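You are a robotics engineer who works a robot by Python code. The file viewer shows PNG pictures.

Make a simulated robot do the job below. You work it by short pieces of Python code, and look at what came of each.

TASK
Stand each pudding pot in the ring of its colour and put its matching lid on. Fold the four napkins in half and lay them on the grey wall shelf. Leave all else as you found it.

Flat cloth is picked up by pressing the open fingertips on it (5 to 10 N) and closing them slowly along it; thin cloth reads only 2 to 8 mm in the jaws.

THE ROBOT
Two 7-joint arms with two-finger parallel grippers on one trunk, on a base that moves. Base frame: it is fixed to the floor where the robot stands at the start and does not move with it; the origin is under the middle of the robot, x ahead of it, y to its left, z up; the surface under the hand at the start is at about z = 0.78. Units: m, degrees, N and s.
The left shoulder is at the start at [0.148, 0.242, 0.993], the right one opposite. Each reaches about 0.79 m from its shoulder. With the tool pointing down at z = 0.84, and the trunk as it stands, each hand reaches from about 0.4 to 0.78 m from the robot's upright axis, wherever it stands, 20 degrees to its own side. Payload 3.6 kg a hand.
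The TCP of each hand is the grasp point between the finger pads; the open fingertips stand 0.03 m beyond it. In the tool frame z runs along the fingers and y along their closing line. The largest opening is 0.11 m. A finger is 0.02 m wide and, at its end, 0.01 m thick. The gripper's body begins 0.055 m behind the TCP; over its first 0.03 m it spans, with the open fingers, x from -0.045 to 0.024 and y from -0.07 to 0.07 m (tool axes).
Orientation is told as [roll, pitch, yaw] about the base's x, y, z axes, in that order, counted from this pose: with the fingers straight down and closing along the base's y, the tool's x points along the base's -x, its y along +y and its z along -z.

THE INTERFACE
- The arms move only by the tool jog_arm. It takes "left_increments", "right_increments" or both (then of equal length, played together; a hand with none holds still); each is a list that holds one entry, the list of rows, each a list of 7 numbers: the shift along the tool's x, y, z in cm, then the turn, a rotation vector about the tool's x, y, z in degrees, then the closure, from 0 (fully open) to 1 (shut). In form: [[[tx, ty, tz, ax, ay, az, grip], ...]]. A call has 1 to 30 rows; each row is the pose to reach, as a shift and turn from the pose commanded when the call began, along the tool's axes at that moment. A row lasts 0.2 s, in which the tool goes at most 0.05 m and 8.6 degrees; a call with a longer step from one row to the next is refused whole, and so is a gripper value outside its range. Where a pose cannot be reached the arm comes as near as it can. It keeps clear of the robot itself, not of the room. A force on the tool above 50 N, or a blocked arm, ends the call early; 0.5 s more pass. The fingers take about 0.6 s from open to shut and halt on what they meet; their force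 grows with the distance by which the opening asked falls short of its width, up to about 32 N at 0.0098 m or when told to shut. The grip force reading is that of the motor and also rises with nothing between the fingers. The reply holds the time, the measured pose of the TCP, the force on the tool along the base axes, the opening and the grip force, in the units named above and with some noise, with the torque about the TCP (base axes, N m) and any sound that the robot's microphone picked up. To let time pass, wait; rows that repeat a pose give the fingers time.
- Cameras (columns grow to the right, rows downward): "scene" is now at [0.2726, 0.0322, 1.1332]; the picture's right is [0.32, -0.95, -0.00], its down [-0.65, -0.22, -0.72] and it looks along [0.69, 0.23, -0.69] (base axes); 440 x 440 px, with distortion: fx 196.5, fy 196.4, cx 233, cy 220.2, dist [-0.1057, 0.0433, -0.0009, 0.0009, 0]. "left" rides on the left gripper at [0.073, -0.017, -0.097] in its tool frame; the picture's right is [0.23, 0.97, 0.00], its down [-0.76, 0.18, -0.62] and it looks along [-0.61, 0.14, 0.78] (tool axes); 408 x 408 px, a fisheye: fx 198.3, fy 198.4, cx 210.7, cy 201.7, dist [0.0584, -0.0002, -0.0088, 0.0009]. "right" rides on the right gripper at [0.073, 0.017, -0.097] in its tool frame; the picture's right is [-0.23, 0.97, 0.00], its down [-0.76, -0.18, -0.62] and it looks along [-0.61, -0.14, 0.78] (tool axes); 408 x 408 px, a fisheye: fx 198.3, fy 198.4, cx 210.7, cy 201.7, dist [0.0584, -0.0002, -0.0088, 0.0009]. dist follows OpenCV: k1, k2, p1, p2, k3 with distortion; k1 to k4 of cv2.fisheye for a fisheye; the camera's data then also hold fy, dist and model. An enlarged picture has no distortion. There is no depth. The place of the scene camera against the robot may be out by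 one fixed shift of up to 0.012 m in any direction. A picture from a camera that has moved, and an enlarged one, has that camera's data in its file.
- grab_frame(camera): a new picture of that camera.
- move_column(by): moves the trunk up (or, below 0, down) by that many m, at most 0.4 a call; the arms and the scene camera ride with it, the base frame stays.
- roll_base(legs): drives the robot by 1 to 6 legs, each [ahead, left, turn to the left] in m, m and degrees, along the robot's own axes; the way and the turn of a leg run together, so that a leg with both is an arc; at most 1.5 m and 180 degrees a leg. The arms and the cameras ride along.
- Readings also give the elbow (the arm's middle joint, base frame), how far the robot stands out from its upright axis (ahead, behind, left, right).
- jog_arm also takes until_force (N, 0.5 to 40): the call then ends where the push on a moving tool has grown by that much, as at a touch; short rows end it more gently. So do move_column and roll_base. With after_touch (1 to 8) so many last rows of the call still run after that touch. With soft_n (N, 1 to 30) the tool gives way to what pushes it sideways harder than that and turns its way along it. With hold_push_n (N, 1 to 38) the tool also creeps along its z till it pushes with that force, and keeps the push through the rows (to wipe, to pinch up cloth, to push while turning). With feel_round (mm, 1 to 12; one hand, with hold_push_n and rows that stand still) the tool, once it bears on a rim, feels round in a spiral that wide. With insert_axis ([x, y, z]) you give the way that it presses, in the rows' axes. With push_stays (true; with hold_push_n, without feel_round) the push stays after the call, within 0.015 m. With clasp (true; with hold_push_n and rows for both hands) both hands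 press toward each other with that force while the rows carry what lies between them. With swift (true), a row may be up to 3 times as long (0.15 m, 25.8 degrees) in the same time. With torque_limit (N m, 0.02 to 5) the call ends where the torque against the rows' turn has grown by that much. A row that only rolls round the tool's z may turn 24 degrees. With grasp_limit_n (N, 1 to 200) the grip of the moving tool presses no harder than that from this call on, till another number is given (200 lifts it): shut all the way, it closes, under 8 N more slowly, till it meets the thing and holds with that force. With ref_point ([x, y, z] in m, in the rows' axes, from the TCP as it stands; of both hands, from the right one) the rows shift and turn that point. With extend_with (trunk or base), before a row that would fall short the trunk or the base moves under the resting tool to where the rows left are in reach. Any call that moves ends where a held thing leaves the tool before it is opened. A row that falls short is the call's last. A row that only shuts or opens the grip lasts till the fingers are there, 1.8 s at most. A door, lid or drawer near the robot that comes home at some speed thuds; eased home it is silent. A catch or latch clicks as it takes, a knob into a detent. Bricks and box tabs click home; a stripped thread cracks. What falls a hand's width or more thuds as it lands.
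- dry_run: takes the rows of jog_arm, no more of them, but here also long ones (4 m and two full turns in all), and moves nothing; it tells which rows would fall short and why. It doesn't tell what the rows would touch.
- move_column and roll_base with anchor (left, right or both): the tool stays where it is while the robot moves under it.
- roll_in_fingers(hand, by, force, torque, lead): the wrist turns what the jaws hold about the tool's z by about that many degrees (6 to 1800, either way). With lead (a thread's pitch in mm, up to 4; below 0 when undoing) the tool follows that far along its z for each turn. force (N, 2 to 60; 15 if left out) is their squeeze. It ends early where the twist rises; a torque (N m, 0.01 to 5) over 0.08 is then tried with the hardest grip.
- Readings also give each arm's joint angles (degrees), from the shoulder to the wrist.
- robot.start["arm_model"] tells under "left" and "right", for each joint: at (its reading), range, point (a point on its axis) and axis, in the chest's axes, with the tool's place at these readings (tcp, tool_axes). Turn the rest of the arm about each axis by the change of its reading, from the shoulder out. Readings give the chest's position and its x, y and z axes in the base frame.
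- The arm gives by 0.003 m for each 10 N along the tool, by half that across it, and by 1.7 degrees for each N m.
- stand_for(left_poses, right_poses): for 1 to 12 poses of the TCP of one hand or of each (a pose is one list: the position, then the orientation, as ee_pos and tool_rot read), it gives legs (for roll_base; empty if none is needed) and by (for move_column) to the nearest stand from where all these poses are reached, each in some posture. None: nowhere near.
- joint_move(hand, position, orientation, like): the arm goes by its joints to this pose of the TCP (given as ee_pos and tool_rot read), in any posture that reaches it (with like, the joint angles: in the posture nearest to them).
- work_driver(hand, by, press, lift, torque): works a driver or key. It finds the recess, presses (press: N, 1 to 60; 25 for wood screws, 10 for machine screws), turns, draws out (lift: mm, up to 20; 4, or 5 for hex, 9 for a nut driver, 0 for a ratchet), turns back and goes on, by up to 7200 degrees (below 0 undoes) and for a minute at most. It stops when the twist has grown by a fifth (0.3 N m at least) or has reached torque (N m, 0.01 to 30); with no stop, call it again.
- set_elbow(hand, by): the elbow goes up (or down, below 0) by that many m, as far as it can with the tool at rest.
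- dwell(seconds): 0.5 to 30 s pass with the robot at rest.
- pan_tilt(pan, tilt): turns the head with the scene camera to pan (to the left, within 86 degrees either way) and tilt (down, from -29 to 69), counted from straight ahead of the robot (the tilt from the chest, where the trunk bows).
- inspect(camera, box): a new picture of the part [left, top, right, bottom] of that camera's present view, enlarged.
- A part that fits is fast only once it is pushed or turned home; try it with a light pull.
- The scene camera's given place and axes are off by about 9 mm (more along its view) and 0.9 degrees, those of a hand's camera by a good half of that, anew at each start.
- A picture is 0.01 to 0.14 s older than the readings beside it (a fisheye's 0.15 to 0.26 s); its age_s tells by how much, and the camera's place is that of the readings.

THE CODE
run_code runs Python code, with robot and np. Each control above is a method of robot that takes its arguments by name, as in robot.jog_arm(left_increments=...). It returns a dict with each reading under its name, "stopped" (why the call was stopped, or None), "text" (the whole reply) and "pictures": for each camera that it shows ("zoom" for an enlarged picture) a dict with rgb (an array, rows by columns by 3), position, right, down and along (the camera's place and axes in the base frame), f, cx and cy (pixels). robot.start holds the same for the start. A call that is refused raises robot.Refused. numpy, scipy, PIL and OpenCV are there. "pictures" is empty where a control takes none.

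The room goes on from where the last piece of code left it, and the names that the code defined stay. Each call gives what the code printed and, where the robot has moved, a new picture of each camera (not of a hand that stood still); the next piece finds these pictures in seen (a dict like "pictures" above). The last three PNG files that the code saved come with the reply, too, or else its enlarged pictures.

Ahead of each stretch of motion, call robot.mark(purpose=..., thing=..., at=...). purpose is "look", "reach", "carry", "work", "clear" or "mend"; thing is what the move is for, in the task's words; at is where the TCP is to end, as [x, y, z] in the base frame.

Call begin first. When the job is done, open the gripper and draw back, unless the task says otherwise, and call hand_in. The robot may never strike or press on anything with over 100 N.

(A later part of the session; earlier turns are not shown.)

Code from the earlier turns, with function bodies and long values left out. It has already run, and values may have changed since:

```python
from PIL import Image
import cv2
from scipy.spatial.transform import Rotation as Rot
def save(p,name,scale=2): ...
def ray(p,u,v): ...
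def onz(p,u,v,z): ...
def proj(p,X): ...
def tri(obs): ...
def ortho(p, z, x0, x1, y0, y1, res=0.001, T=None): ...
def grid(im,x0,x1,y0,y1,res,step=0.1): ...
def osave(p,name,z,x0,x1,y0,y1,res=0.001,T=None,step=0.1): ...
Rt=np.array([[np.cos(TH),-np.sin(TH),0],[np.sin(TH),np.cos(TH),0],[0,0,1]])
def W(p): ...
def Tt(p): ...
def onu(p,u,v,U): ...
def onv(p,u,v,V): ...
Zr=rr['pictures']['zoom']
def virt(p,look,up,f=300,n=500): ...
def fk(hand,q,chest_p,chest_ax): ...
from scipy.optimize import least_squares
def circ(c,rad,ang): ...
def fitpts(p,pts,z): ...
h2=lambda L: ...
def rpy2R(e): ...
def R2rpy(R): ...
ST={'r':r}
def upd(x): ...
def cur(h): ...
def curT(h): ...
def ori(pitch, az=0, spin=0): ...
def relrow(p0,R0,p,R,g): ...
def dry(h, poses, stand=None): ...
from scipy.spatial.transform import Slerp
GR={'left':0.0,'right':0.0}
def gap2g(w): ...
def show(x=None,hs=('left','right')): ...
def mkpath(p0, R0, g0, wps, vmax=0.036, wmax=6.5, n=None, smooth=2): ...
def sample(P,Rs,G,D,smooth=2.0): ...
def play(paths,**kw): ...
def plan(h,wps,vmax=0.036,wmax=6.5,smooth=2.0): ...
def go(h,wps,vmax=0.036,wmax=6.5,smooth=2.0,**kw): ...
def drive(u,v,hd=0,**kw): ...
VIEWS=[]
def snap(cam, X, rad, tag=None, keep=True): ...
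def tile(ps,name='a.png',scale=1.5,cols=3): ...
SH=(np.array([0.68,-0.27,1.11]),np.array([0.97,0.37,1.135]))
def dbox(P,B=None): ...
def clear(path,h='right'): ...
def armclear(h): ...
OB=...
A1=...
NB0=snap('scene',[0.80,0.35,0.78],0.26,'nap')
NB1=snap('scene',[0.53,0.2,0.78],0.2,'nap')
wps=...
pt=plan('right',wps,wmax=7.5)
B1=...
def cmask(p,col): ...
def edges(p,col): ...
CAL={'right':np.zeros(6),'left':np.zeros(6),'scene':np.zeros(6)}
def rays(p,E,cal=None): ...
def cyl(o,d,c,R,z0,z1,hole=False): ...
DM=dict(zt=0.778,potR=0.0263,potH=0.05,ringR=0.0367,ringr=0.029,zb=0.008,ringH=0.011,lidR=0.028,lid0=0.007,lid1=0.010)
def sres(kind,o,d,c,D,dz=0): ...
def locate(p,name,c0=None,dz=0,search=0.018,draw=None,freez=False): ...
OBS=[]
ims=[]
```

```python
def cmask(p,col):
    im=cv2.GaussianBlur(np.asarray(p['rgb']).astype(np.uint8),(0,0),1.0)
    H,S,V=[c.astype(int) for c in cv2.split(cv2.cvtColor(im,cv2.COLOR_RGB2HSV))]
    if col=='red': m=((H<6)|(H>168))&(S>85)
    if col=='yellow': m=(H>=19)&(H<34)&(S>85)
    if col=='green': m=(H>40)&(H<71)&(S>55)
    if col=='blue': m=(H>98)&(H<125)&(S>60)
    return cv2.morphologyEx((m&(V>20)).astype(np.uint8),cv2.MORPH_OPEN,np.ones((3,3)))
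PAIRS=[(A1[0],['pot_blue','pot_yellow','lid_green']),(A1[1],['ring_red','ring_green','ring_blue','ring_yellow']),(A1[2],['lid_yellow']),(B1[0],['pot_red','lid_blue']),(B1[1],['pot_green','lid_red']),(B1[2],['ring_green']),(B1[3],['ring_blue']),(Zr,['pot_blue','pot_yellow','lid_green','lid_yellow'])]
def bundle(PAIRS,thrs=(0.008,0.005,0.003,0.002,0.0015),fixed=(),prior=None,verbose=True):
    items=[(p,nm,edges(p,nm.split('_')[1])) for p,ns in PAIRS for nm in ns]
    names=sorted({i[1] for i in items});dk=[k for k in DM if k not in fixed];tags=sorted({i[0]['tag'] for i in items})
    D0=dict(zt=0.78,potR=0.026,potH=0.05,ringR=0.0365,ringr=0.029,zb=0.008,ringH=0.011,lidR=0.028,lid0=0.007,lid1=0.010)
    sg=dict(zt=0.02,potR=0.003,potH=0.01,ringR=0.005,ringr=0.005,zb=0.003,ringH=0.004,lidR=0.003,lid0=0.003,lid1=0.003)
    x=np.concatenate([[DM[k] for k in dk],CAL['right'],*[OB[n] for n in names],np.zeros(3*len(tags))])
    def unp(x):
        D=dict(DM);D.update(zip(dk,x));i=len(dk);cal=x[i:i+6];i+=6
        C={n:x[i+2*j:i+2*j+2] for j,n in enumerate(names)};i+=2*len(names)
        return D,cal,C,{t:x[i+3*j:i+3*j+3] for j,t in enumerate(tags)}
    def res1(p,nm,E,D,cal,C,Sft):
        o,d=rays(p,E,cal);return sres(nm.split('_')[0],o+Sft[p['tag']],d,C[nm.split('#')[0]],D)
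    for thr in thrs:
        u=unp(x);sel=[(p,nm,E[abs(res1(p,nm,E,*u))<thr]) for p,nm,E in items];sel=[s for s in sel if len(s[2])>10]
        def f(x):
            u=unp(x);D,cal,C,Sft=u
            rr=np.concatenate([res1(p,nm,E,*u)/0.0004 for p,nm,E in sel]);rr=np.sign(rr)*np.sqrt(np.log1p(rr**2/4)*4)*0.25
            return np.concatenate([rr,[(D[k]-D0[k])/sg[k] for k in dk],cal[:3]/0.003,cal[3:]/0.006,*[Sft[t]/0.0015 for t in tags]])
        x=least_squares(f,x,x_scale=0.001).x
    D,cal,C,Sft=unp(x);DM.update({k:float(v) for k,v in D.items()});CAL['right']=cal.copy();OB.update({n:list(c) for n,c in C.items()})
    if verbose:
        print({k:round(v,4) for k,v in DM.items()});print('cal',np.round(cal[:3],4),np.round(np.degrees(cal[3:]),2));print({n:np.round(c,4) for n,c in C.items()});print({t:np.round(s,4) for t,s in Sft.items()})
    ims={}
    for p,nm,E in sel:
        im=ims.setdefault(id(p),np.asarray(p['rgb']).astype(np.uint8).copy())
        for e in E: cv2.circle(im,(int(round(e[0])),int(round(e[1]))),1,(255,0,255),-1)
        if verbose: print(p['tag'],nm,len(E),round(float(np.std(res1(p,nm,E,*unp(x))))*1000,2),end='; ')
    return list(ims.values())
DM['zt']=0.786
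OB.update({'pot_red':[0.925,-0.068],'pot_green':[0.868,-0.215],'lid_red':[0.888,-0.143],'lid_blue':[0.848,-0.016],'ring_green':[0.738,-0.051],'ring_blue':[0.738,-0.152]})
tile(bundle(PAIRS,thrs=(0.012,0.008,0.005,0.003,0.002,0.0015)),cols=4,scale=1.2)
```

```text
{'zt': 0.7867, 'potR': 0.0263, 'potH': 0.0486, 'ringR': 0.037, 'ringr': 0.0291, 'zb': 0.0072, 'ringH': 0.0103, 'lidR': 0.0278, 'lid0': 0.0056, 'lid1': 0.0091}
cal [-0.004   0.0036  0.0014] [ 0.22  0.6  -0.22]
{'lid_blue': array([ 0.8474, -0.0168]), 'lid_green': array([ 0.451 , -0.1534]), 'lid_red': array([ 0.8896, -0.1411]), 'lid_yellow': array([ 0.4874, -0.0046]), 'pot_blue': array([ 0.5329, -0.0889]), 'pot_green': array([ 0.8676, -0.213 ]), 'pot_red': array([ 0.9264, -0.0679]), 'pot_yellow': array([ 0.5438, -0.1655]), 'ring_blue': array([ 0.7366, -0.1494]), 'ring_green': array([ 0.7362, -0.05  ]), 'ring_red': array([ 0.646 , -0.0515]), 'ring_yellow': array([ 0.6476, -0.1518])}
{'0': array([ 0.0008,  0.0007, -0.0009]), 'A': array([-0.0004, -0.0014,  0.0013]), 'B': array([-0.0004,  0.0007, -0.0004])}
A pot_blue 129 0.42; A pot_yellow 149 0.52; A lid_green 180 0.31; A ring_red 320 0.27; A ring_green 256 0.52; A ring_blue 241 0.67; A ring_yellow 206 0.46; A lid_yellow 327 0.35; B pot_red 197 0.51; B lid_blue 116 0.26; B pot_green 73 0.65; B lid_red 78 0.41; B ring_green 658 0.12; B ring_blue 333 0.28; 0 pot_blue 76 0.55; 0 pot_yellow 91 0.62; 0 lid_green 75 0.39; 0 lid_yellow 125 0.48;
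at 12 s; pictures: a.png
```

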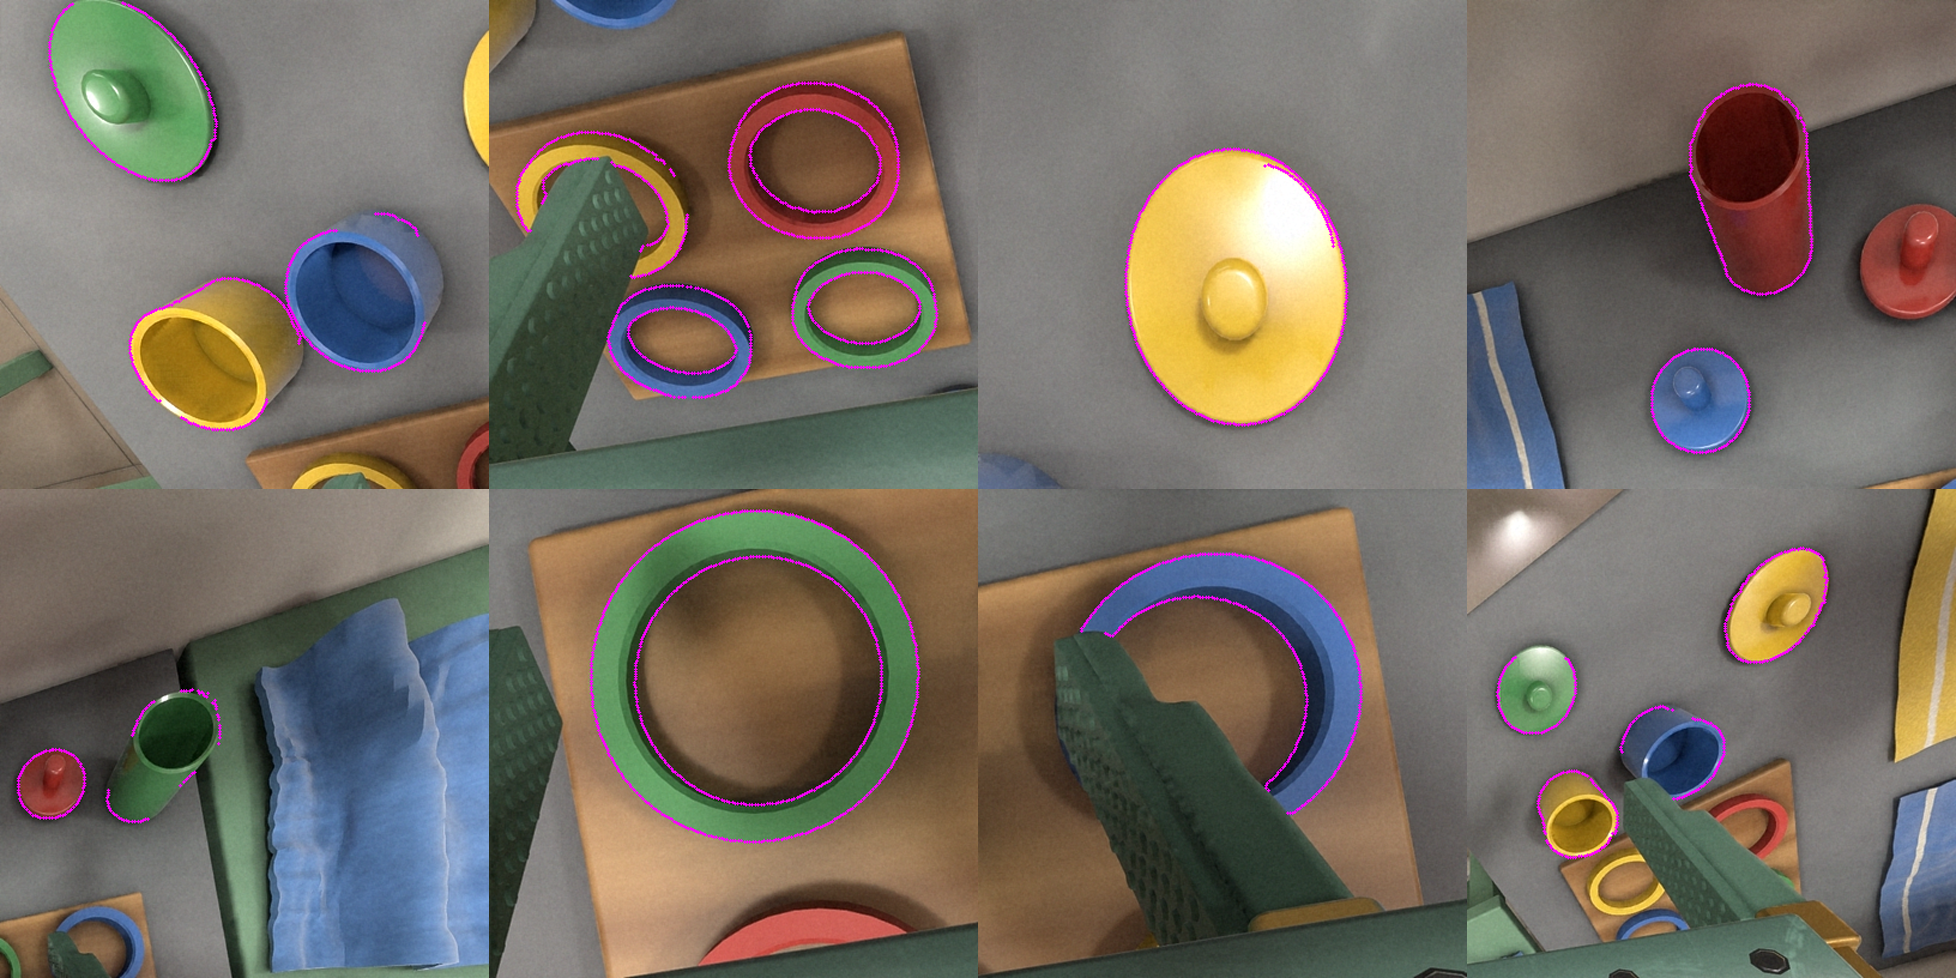

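```python
SH=(np.array([0.69,-0.27,1.11]),np.array([0.99,0.37,1.135]))
Rp=ori(42,0,180)
def potpose(c,R,zbase): return np.array([c[0],c[1],zbase+0.037])-0.017*R[:,2]
g=potpose(OB['pot_red'],Rp,0.786)
wps=[(g-0.05*Rp[:,2],Rp,None),(g,Rp,None,0.022)]
print(g,dry('right',[w[:2] for w in wps])['text'])
pt=plan('right',wps);print(clear(pt))
if 'short' not in dry('right',[w[:2] for w in wps])['text'].replace('no row',''):
    play({'right':pt});show(hs=['right']);print(armclear('right'))
    C1=snap('right',[*OB['pot_red'],0.825],0.055,'C');im=np.asarray(C1['rgb']).astype(np.uint8).copy()
    f=locate(C1,'pot_red',draw=im,freez=True,search=0.008);print({k:v for k,v in f.items() if k!='E'});tile([im])
```

```text
[ 0.91505013 -0.06787641  0.83563346] every row is in reach
{'n': 9, 'wrist_shelf': np.float64(0.034), 'cam_shelf': np.float64(0.051), 'cam_wall': np.float64(0.027)}
t 14.6 stopped None | base [0.064 0.045] 0.7 chest [0.194 0.047 1.   ]
  right [ 0.9142 -0.0689  0.8345] rpyT [   0.3   41.5 -179.9] F [-1.2 -1.5  0.1] gap 0.0768 gf 0.0 elbow [ 0.527 -0.194  0.975] q [107.0, 5.6, -81.6, 37.1, -141.8, 67.0, 20.3]
  >> right joints allow a turn about the tool's z of: [160.0, -200.0]
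0.082
{'c': array([ 0.9262, -0.0682]), 'dz': np.float64(-0.007), 'n': 332, 'rms': 0.65}
at 15 s; pictures: scene, right, a.png
```

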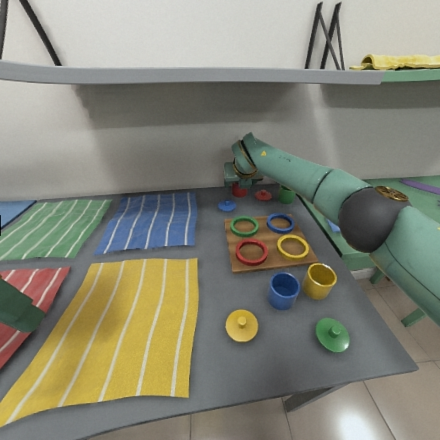

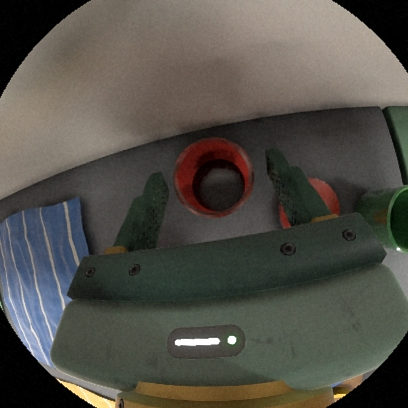

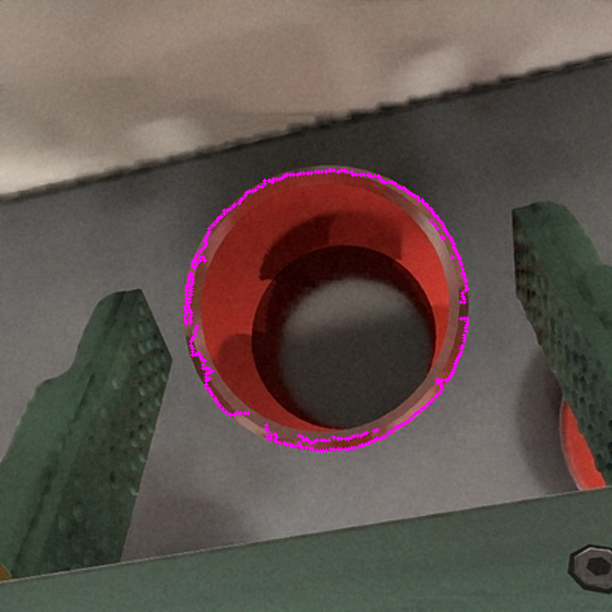

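```python
def calcam(p):
    cal=CAL[p['cam']];C=np.stack([p['right'],p['down'],p['along']],1);q=dict(p)
    q['position']=np.array(p['position'])+C@cal[:3];C2=C@Rot.from_rotvec(cal[3:]).as_matrix()
    q['right'],q['down'],q['along']=C2.T;return q
def rimfit(p,pts,R,sc=1.5,z0=0.835):
    E=np.array(pts,float)/sc;o,d=rays(p,E)
    def f(x):
        a=o[:2]+d[:,:2]*((x[2]-o[2])/d[:,2])[:,None]-x[:2];return np.linalg.norm(a,axis=1)-R
    a=(o[:2]+d[:,:2]*((z0-o[2])/d[:,2])[:,None]).mean(0)
    return np.round(least_squares(f,[*a,z0],x_scale=0.001).x,4)
print(rimfit(C1,[(186,310),(469,300),(330,165),(328,453)],0.0263))
p,R=cur('right');gp=ST['r']['right_finger_gap']
print('tips',np.round(proj(calcam(C1),[p+R@[a,b*gp/2,0.03] for b in(-1,1) for a in(-0.01,0.01)])*1.5))
p,R=curT('right')
x=go('right',[(g,Rp,1.0)],smooth=1.0,grasp_limit_n=15);show(hs=['right'])
x=upd(robot.jog_arm(right_increments=[[[0,0,0,0,0,0,1.0]]*2]));show(hs=['right'])
C2=snap('right',[*OB['pot_red'],0.825],0.045,'C2');tile([C2])
```

```text
[ 0.9253 -0.0685  0.8309]
tips [[173. 353.]
 [141. 277.]
 [516. 287.]
 [512. 199.]]
t 15.5 stopped None | base [0.064 0.045] 0.7 chest [0.194 0.047 1.   ]
  right [ 0.9155 -0.067   0.8361] rpyT [1.00e-01 4.22e+01 1.80e+02] F [-1.  -1.5  0.2] gap 0.0605 gf 0.1 elbow [ 0.527 -0.194  0.974] q [107.0, 5.6, -81.6, 37.3, -142.2, 66.4, 21.0]
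  >> right joints allow a turn about the tool's z of: [160.0, -200.0]
t 16.5 stopped None | base [0.064 0.045] 0.7 chest [0.194 0.047 1.   ]
  right [ 0.9152 -0.067   0.8364] rpyT [  0.   42.2 179.9] F [-0.5 -2.2  2.4] gap 0.0534 gf 15.6 elbow [ 0.527 -0.194  0.974] q [107.0, 5.6, -81.5, 37.3, -142.1, 66.4, 21.1]
  >> right joints allow a turn about the tool's z of: [160.0, -200.0]
at 16 s; pictures: scene, right, a.png
```

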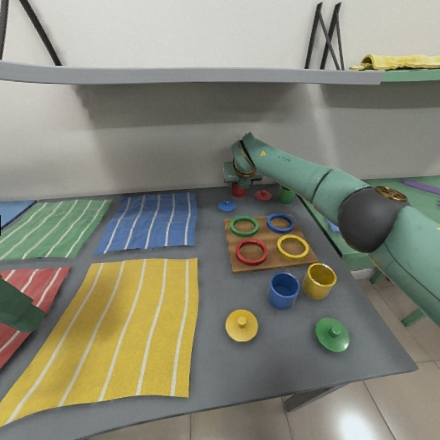

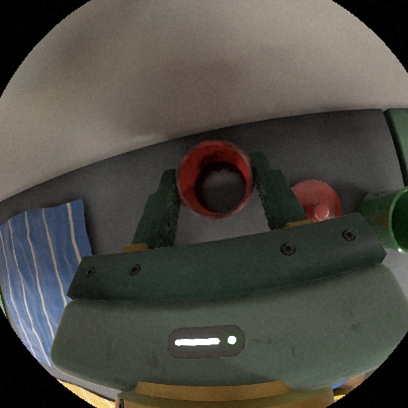

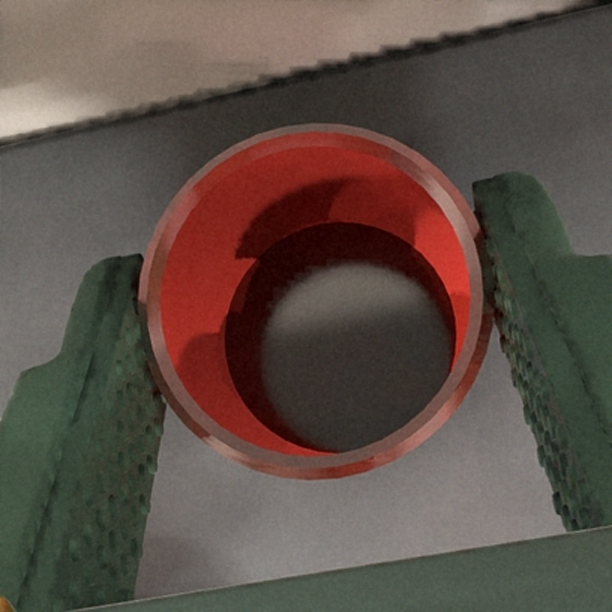

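```python
DM['potR']=0.0270
bundle(PAIRS,thrs=(0.003,0.002,0.0015),fixed=('potR',));print()
rim=rimfit(C2,[(140,300),(484,292),(313,123),(310,467)],0.027);print('rim',rim)
pg,Rg=curT('right')
OFF=rim[:2]-pg[:2];print('pot axis from TCP',OFF)
def holdpose(c,z): return np.array([c[0]-OFF[0],c[1]-OFF[1],z])
zg=pg[2]
robot.mark(purpose='carry',thing='red pudding pot',at=list(W(holdpose(OB['ring_red'],zg+0.008))))
wps=[(pg+[-0.008,0,0.035],Rp,None,0.025),([0.80,-0.065,zg+0.045],Rp,None),(holdpose(OB['ring_red'],zg+0.045)+[0.02,0,0],Rp,None),(holdpose(OB['ring_red'],zg+0.030),Rp,None,0.02)]
pt=plan('right',wps);print(clear(pt))
play({'right':pt});show(hs=['right']);print(armclear('right'))
D1=snap('right',[*OB['ring_red'],0.835],0.05,'D');tile([D1],scale=2)
```

```text
{'zt': 0.782, 'potR': 0.027, 'potH': 0.0488, 'ringR': 0.0373, 'ringr': 0.0294, 'zb': 0.0088, 'ringH': 0.0104, 'lidR': 0.0282, 'lid0': 0.0057, 'lid1': 0.0093}
cal [-0.0044  0.003   0.0018] [ 0.29  0.58 -0.23]
{'lid_blue': array([ 0.8512, -0.0155]), 'lid_green': array([ 0.4501, -0.1547]), 'lid_red': array([ 0.894 , -0.1418]), 'lid_yellow': array([ 0.4872, -0.0037]), 'pot_blue': array([ 0.5334, -0.0893]), 'pot_green': array([ 0.8717, -0.2153]), 'pot_red': array([ 0.932 , -0.0675]), 'pot_yellow': array([ 0.5445, -0.1671]), 'ring_blue': array([ 0.7384, -0.1496]), 'ring_green': array([ 0.738 , -0.0495]), 'ring_red': array([ 0.6471, -0.051 ]), 'ring_yellow': array([ 0.6487, -0.1522])}
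{'0': array([-0.0002, -0.0007, -0.0004]), 'A': array([-0.    ,  0.0001,  0.0017]), 'B': array([ 0.0003,  0.0006, -0.0013])}
A pot_blue 125 0.34; A pot_yellow 147 0.51; A lid_green 180 0.33; A ring_red 320 0.27; A ring_green 256 0.52; A ring_blue 242 0.68; A ring_yellow 206 0.46; A lid_yellow 326 0.34; B pot_red 195 0.56; B lid_blue 116 0.27; B pot_green 72 0.73; B lid_red 77 0.41; B ring_green 658 0.12; B ring_blue 333 0.28; 0 pot_blue 72 0.49; 0 pot_yellow 92 0.62; 0 lid_green 75 0.39; 0 lid_yellow 125 0.48; 
rim [ 0.9289 -0.0652  0.8228]
pot axis from TCP [0.01366417 0.00181962]
{'n': 12, 'wrist_shelf': np.float64(0.039), 'cam_shelf': np.float64(0.06), 'cam_wall': np.float64(0.029)}
t 19.3 stopped None | base [0.064 0.045] 0.7 chest [0.193 0.047 1.001]
  right [ 0.6331 -0.0536  0.865 ] rpyT [  -0.    42.2 -179.9] F [-1.3 -1.5 -1. ] gap 0.0534 gf 15.7 elbow [ 0.485 -0.338  1.056] q [125.3, 32.9, -102.5, 126.3, -156.4, 100.2, 67.7]
  >> right joints allow a turn about the tool's z of: [110.0, -280.0]
0.141
at 19 s; pictures: scene, right, a.png
```

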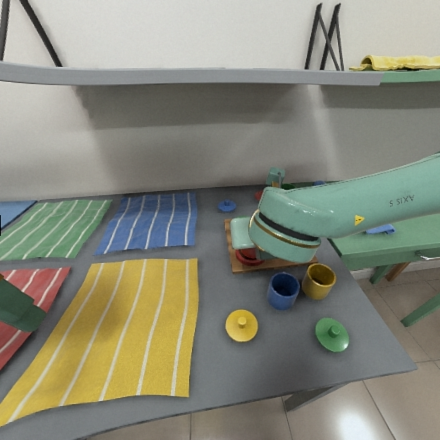

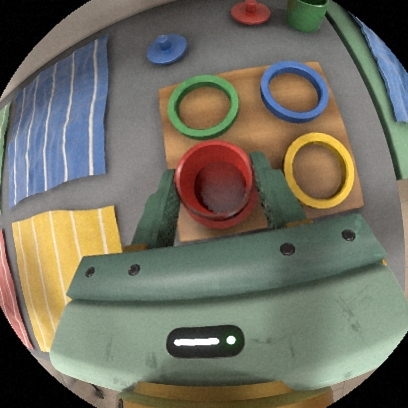

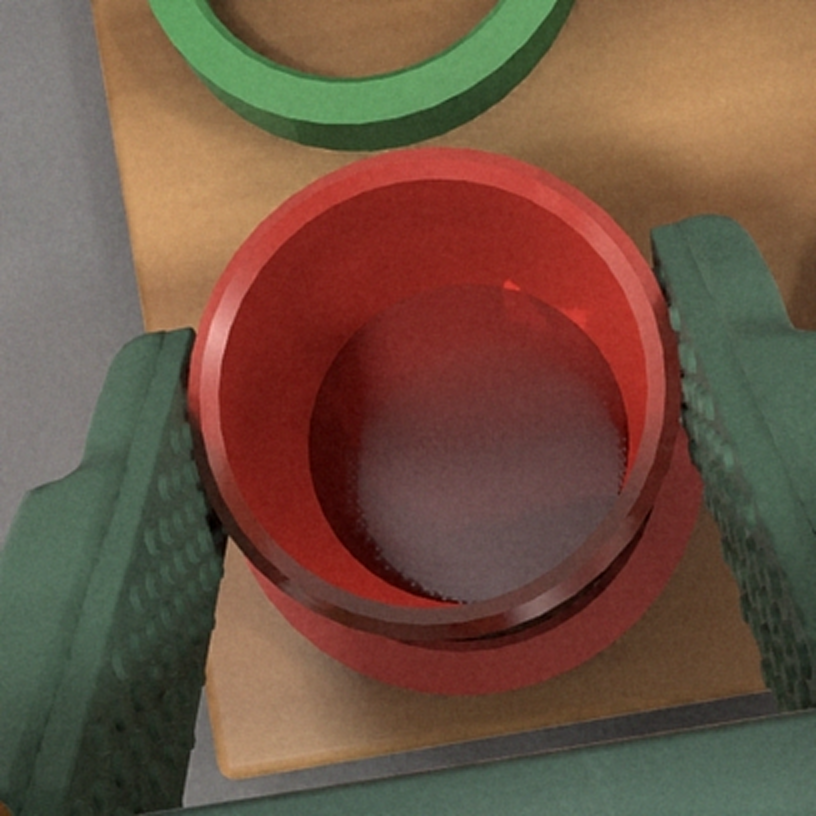

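```python
D2=[snap('right',[*OB['ring_green'],0.80],0.05,'D'),snap('right',[*OB['ring_yellow'],0.80],0.05,'D'),snap('right',[*OB['ring_blue'],0.80],0.05,'D')]
PAIRS+=[(D2[0],['ring_green']),(D2[1],['ring_yellow']),(D2[2],['ring_blue'])]
bundle(PAIRS,thrs=(0.004,0.002,0.0015),fixed=('potR',));print()
for p,nm in zip(D2,['ring_green','ring_yellow','ring_blue']):
    f=locate(p,nm,search=0.006,freez=True);print(nm,f['c'],f['dz'],f['rms'],np.round(f['c']-OB[nm],4))
print('tcp',curT('right')[0])
print('pot rim',rimfit(D1,[(188,400),(682,390),(435,147),(430,640)],0.027,2))
print('pot floor',rimfit(D1,[(309,450),(480,284),(628,440),(350,560)],0.0235,2,0.815))
print('red ring',rimfit(D1,[(250,565),(330,655),(470,696),(620,640),(698,510)],0.0373,2,0.80))
```

```text
{'zt': 0.7814, 'potR': 0.027, 'potH': 0.0487, 'ringR': 0.0372, 'ringr': 0.0295, 'zb': 0.0092, 'ringH': 0.0113, 'lidR': 0.0282, 'lid0': 0.0047, 'lid1': 0.0083}
cal [-0.0054  0.0003  0.0012] [-0.21  0.79 -0.38]
{'lid_blue': array([ 0.8523, -0.0143]), 'lid_green': array([ 0.4502, -0.1553]), 'lid_red': array([ 0.8959, -0.1413]), 'lid_yellow': array([ 0.4867, -0.004 ]), 'pot_blue': array([ 0.533 , -0.0895]), 'pot_green': array([ 0.8737, -0.2147]), 'pot_red': array([ 0.9326, -0.0663]), 'pot_yellow': array([ 0.5445, -0.1673]), 'ring_blue': array([ 0.7395, -0.1497]), 'ring_green': array([ 0.7385, -0.049 ]), 'ring_red': array([ 0.6468, -0.0506]), 'ring_yellow': array([ 0.6488, -0.1516])}
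{'0': array([ 0.0001, -0.001 , -0.0008]), 'A': array([-0.0006,  0.0003,  0.0016]), 'B': array([-0.0001,  0.001 , -0.0007]), 'D': array([ 0.0006, -0.0002, -0.0001])}
A pot_blue 125 0.38; A pot_yellow 147 0.52; A lid_green 180 0.31; A ring_red 320 0.29; A ring_green 244 0.51; A ring_blue 242 0.7; A ring_yellow 204 0.53; A lid_yellow 326 0.34; B pot_red 195 0.53; B lid_blue 116 0.25; B pot_green 73 0.68; B lid_red 77 0.4; B ring_green 658 0.19; B ring_blue 333 0.23; 0 pot_blue 73 0.53; 0 pot_yellow 92 0.63; 0 lid_green 75 0.39; 0 lid_yellow 125 0.49; D ring_green 605 0.29; D ring_yellow 513 0.44; D ring_blue 504 0.38; 
ring_green [ 0.7374 -0.0488] 0.0007 0.27 [-0.0011  0.0002]
ring_yellow [ 0.6483 -0.1515] -0.0003 0.44 [-0.0005  0.0001]
ring_blue [ 0.7393 -0.1498] -0.0004 0.37 [-0.0002 -0.0001]
tcp [ 0.63305753 -0.05356232  0.865     ]
pot rim [ 0.6464 -0.0526  0.857 ]
pot floor [ 0.6458 -0.0524  0.8125]
red ring [ 0.646  -0.0505  0.8008]
at 19 s; pictures: 067_zoom.png, 069_zoom.png, 071_zoom.png
```

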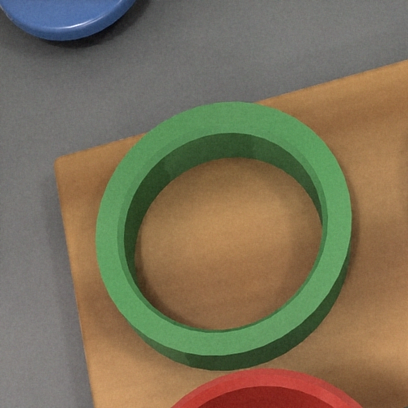

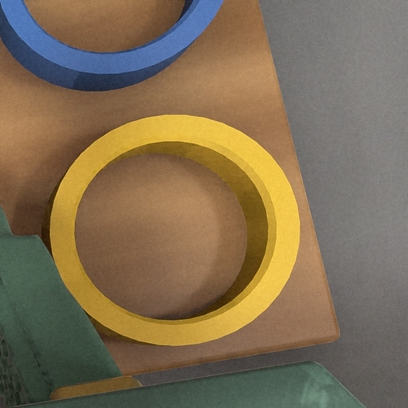

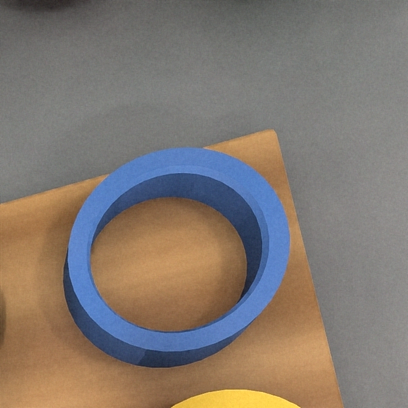

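```python
p,R=curT('right')
t=p+[0,0.0019,0]
x=go('right',[(t+[0,0,-0.004],Rp,None,0.004),(t+[0,0,-0.024],Rp,None,0.005)],smooth=0.5,until_force=4);show(hs=['right'])
print('above pick height',curT('right')[0][2]-zg)
```

```text
t 20.9 stopped stopped in row 6 (right hand): the force on the tool changed by as much as was asked; the commanded pose now lies on the row's line, as far along as the tool got | base [0.064 0.045] 0.7 chest [0.194 0.047 1.001]
  right [ 0.6332 -0.0515  0.8515] rpyT [   0.    41.8 -180. ] F [-1.4 -1.6 -0.3] gap 0.0534 gf 15.2 elbow [ 0.488 -0.335  1.048] q [123.6, 32.3, -103.3, 125.9, -158.0, 99.9, 68.6]
  >> right joints allow a turn about the tool's z of: [110.0, -290.0]
  >> stopped in row 6 (right hand): the force on the tool changed by as much as was asked; the commanded pose now lies on the row's line, as far along as the tool got
above pick height 0.015100000000000002
at 21 s; pictures: scene, right
```

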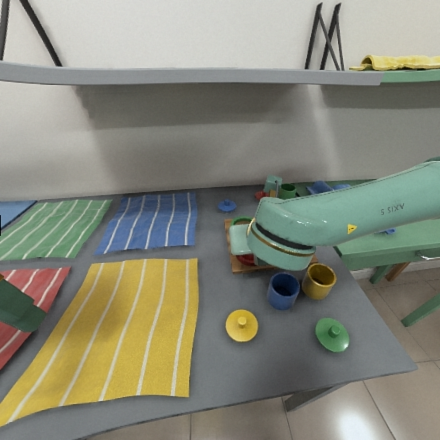

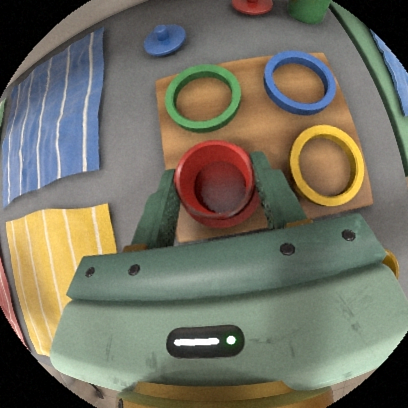

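```python
E1=snap('right',[*OB['ring_red'],0.825],0.05,'E');E2=snap('right',[*OB['ring_green'],0.80],0.05,'E')
f=locate(E2,'ring_green',search=0.006,freez=True);print(f['c'],f['dz'])
E3=snap('scene',[*OB['ring_red'],0.80],0.06,'E')
tile([E1,E3],scale=2)
```

```text
[ 0.7387 -0.0492] 0.0016
at 21 s; pictures: a.png
```

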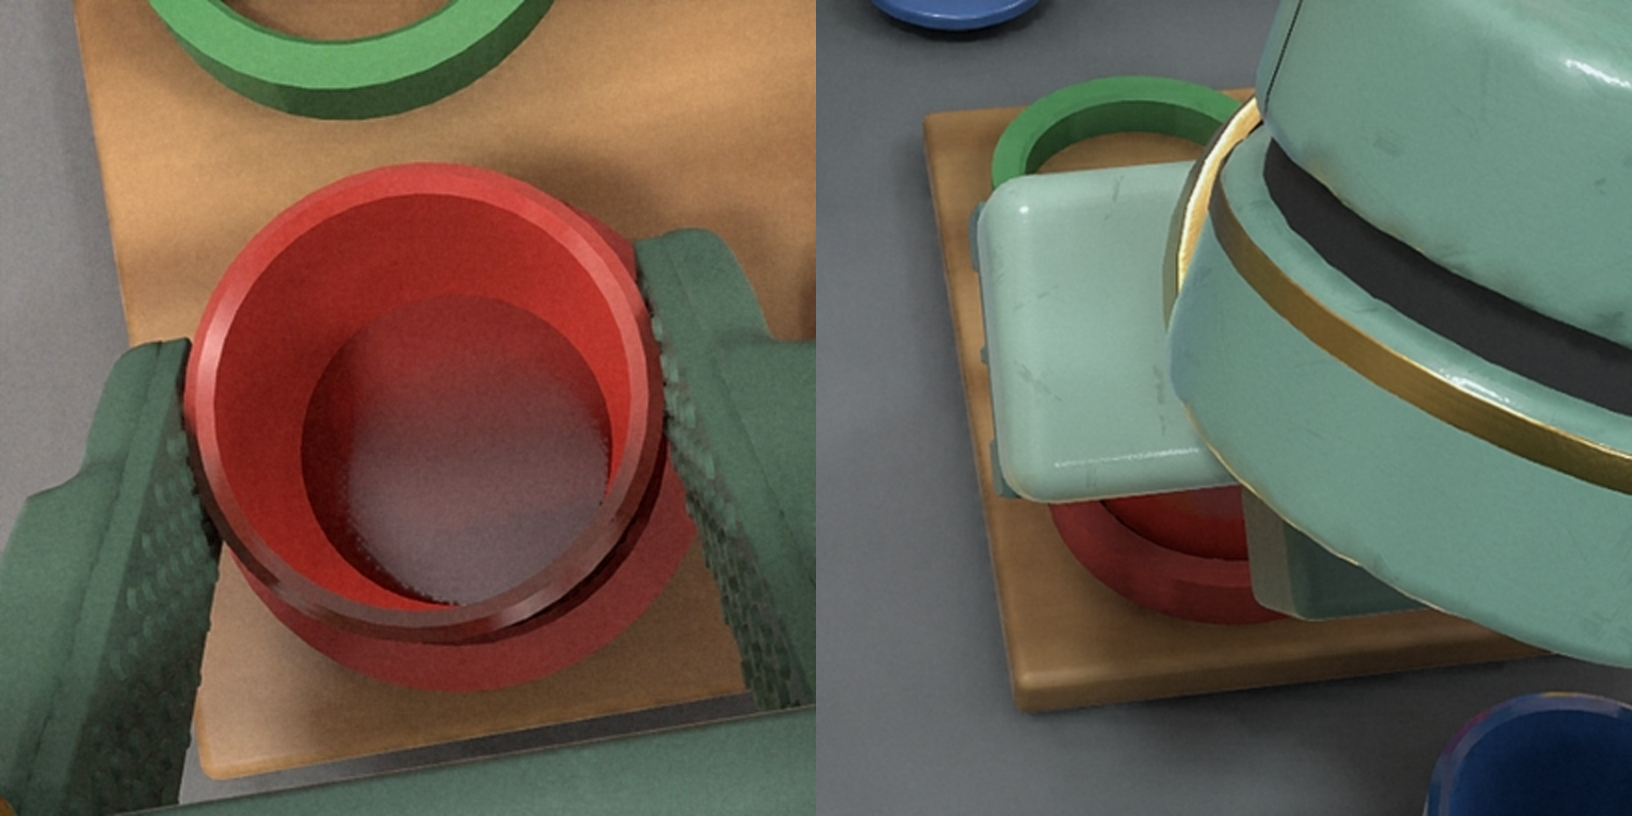

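```python
p,R=curT('right')
robot.mark(purpose='clear',thing='red pudding pot',at=list(W(p+[-0.02,0,0.05])))
x=go('right',[(p,R,gap2g(0.072))],smooth=1.0)
Rb=ori(28,-35,180)
g=potpose(OB['pot_blue'],Rb,0.783)
robot.mark(purpose='reach',thing='blue pudding pot',at=list(W(g)))
wps=[(p+[-0.012,0,0.045],Rp,None,0.025),(g+[0.03,0.005,0.062],ori(30,-28,180),None),(g+[-0.004,0.003,0.04],Rb,None),(g,Rb,None,0.018)]
print(dry('right',[w[:2] for w in wps])['text'])
pt=plan('right',wps);print(clear(pt))
play({'right':pt});show(hs=['right'])
F1=snap('right',[*OB['pot_blue'],0.825],0.05,'F');im=np.asarray(F1['rgb']).astype(np.uint8).copy()
f=locate(F1,'pot_blue',draw=im,freez=True,search=0.008);print({k:v for k,v in f.items() if k!='E'},OB['pot_blue'])
F2=snap('right',[*OB['ring_red'],0.82],0.06,'F')
tile([im,F2])
```

```text
every row is in reach
{'n': 12, 'wrist_shelf': np.float64(0.161), 'cam_shelf': np.float64(0.085), 'cam_wall': np.float64(0.31)}
t 24.4 stopped None | base [0.064 0.045] 0.7 chest [0.194 0.047 1.001]
  right [ 0.5267 -0.0854  0.8344] rpyT [ -0.2  28.1 144.8] F [-0.2 -1.   1.1] gap 0.0724 gf 0.2 elbow [ 0.497 -0.316  1.051] q [123.3, 28.5, -99.7, 134.2, -147.8, 126.6, 94.8]
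  >> right joints allow a turn about the tool's z of: [90.0, -300.0]
{'c': array([ 0.5356, -0.0897]), 'dz': np.float64(-0.0045), 'n': 262, 'rms': 0.47} [np.float64(0.5330145788676468), np.float64(-0.08948098578292217)]
at 24 s; pictures: scene, right, a.png
```

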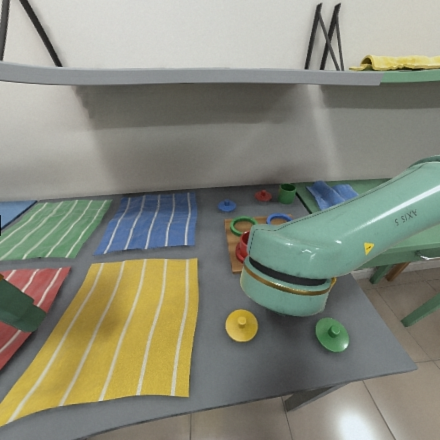

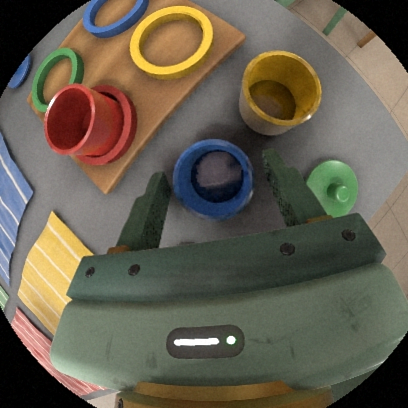

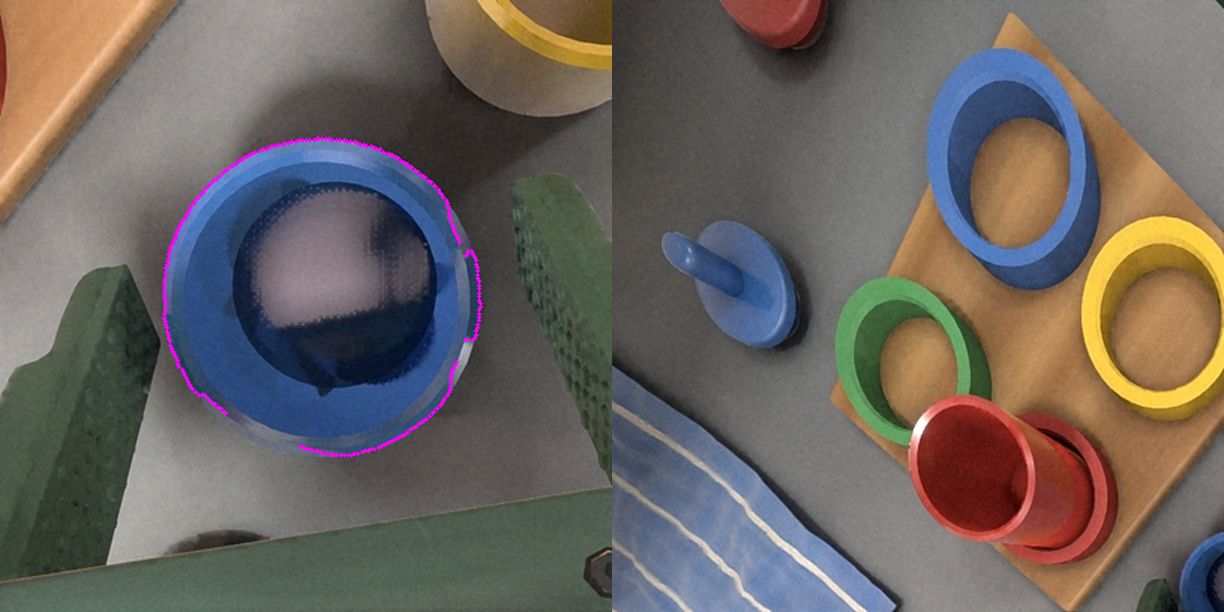

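```python
def shut(h,shift=None,limit=15,g=1.0):
    p,R=curT(h);rows=[]
    if shift is not None and np.linalg.norm(shift)>0.0012: rows.append(relrow(p,R,p+shift,R,GR[h]));t=p+shift
    else: t=p
    rows.append(relrow(p,R,t,R,g));GR[h]=g
    return upd(robot.jog_arm(**{h+'_increments':[rows]},grasp_limit_n=limit))
x=shut('right',np.array([0.0018,0.0005,-0.001]));show(hs=['right'])
if 0.05<x['right_finger_gap']<0.057:
    pg,Rg=curT('right');zg=pg[2]
    G1=snap('right',[*OB['pot_blue'],0.825],0.045,'G');f=locate(G1,'pot_blue',freez=True,search=0.006);print(f['c'],f['dz'],f['rms'])
    loc=Rg.T@(np.array([*f['c'],0.82])-pg);print('in tool',loc)
    Rb0=ori(28,0,180);OFF=(Rb0@loc)[:2]
    robot.mark(purpose='carry',thing='blue pudding pot',at=list(W(holdpose(OB['ring_blue'],zg+0.011))))
    wps=[(pg+[0,0,0.062],Rb,None,0.028),([0.63,-0.145,zg+0.066],ori(28,-12,180),None),(holdpose(OB['ring_blue'],zg+0.045)-[0.01,0,0],Rb0,None),(holdpose(OB['ring_blue'],zg+0.031),Rb0,None,0.02)]
    pt=plan('right',wps);print(clear(pt))
    play({'right':pt});show(hs=['right']);print(armclear('right'))
    H1=snap('right',[*OB['ring_blue'],0.835],0.05,'H');H2=snap('right',[*OB['ring_green'],0.80],0.05,'H')
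    im=np.asarray(H1['rgb']).astype(np.uint8).copy()
    f=locate(H2,'ring_green',search=0.006,freez=True);print('green ring',f['c'],f['dz'],np.round(f['c']-OB['ring_green'],4))
    print('pot by hand',curT('right')[0][:2]+OFF,'ring',OB['ring_blue'])
    tile([H1],scale=2)
```

```text
t 26.1 stopped None | base [0.064 0.045] 0.7 chest [0.194 0.047 1.001]
  right [ 0.5288 -0.0846  0.8333] rpyT [ -0.3  28.  144.8] F [ 1.2 -2.1  3.6] gap 0.0537 gf 12.6 elbow [ 0.497 -0.316  1.05 ] q [123.1, 28.5, -99.7, 133.8, -147.9, 126.3, 94.7]
  >> right joints allow a turn about the tool's z of: [90.0, -300.0]
[ 0.5364 -0.0884] -0.0006 0.46
in tool [ 0.00113742 -0.00122346  0.01567458]
{'n': 12, 'wrist_shelf': np.float64(0.04), 'cam_shelf': np.float64(0.051), 'cam_wall': np.float64(0.177)}
t 28.9 stopped None | base [0.064 0.045] 0.7 chest [0.194 0.047 1.001]
  right [ 0.7307 -0.1509  0.864 ] rpyT [   0.5   28.2 -179.8] F [-1.  -1.  -1.1] gap 0.0537 gf 13.1 elbow [ 0.464 -0.379  1.031] q [120.1, 41.8, -95.3, 100.1, -134.7, 90.0, 35.0]
  >> right joints allow a turn about the tool's z of: [160.0, -220.0]
0.043
green ring [ 0.7384 -0.0489] -0.0002 [-0.0001  0.0001]
pot by hand [ 0.73909946 -0.14964583] ring [np.float64(0.7395015743781578), np.float64(-0.14968611927922762)]
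at 29 s; pictures: scene, right, a.png
```

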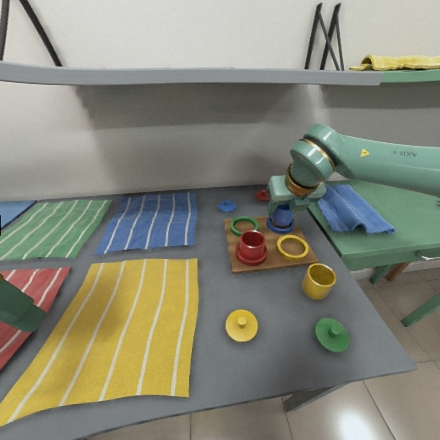

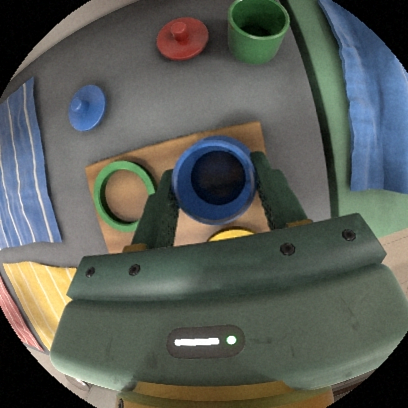

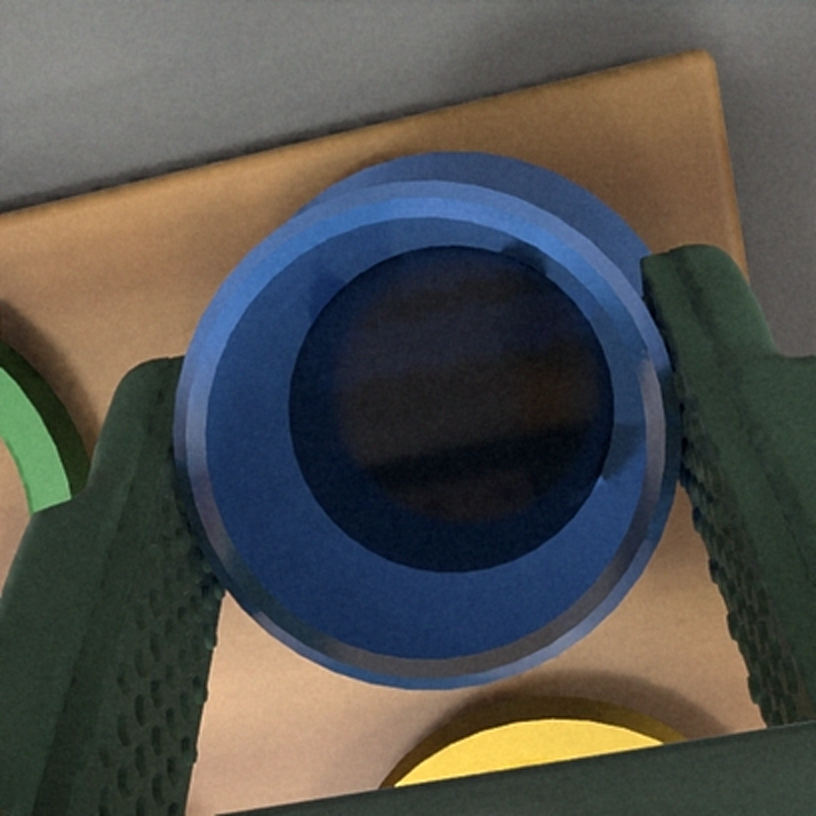

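```python
a=rimfit(H1,[(174,435),(682,430),(428,181),(428,689)],0.027,2,0.86);b=rimfit(H1,[(289,408),(614,408),(450,245),(450,573)],0.0235,2,0.815)
c=rimfit(H1,[(300,210),(375,165),(455,151),(550,170),(640,245)],0.0372,2,0.80);print(a,b,c)
H3=snap('right',[*OB['lid_blue'],0.795],0.04,'H');H4=snap('right',[*OB['lid_red'],0.795],0.04,'H');H5=snap('right',[*OB['pot_green'],0.81],0.05,'H')
d=np.array(OB['ring_blue'])-(a[:2]+b[:2])/2;print('shift',d)
p,R=curT('right');t=p+[d[0],d[1],0]
if np.linalg.norm(d)<0.004:
    x=go('right',[(t+[0,0,-0.004],Rb0,None,0.004),(t+[0,0,-0.025],Rb0,None,0.005)],smooth=0.5,until_force=5);show(hs=['right'])
    print('above pick height',curT('right')[0][2]-zg)
H6=snap('scene',[*OB['ring_blue'],0.81],0.06,'H');H7=snap('scene',[*OB['lid_blue'],0.79],0.06,'H');H8=snap('scene',[*OB['lid_yellow'],0.79],0.05,'H')
tile([H3,H4,H5,H6,H7,H8])
```

```text
[ 0.739  -0.1497  0.8603] [ 0.739  -0.1502  0.815 ] [ 0.741  -0.1496  0.7947]
shift [0.00050157 0.00026388]
t 30.7 stopped stopped in row 6 (right hand): the force on the tool changed by as much as was asked; the commanded pose now lies on the row's line, as far along as the tool got | base [0.064 0.045] 0.7 chest [0.194 0.047 1.001]
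  right [ 0.7318 -0.1503  0.8463] rpyT [ -0.2  28.  179.8] F [-0.8 -1.3  0.2] gap 0.0537 gf 12.7 elbow [ 0.465 -0.38   1.02 ] q [117.7, 42.0, -95.2, 100.0, -135.6, 88.1, 36.3]
  >> right joints allow a turn about the tool's z of: [160.0, -220.0]
  >> stopped in row 6 (right hand): the force on the tool changed by as much as was asked; the commanded pose now lies on the row's line, as far along as the tool got
above pick height 0.013000000000000012
at 31 s; pictures: scene, right, a.png
```

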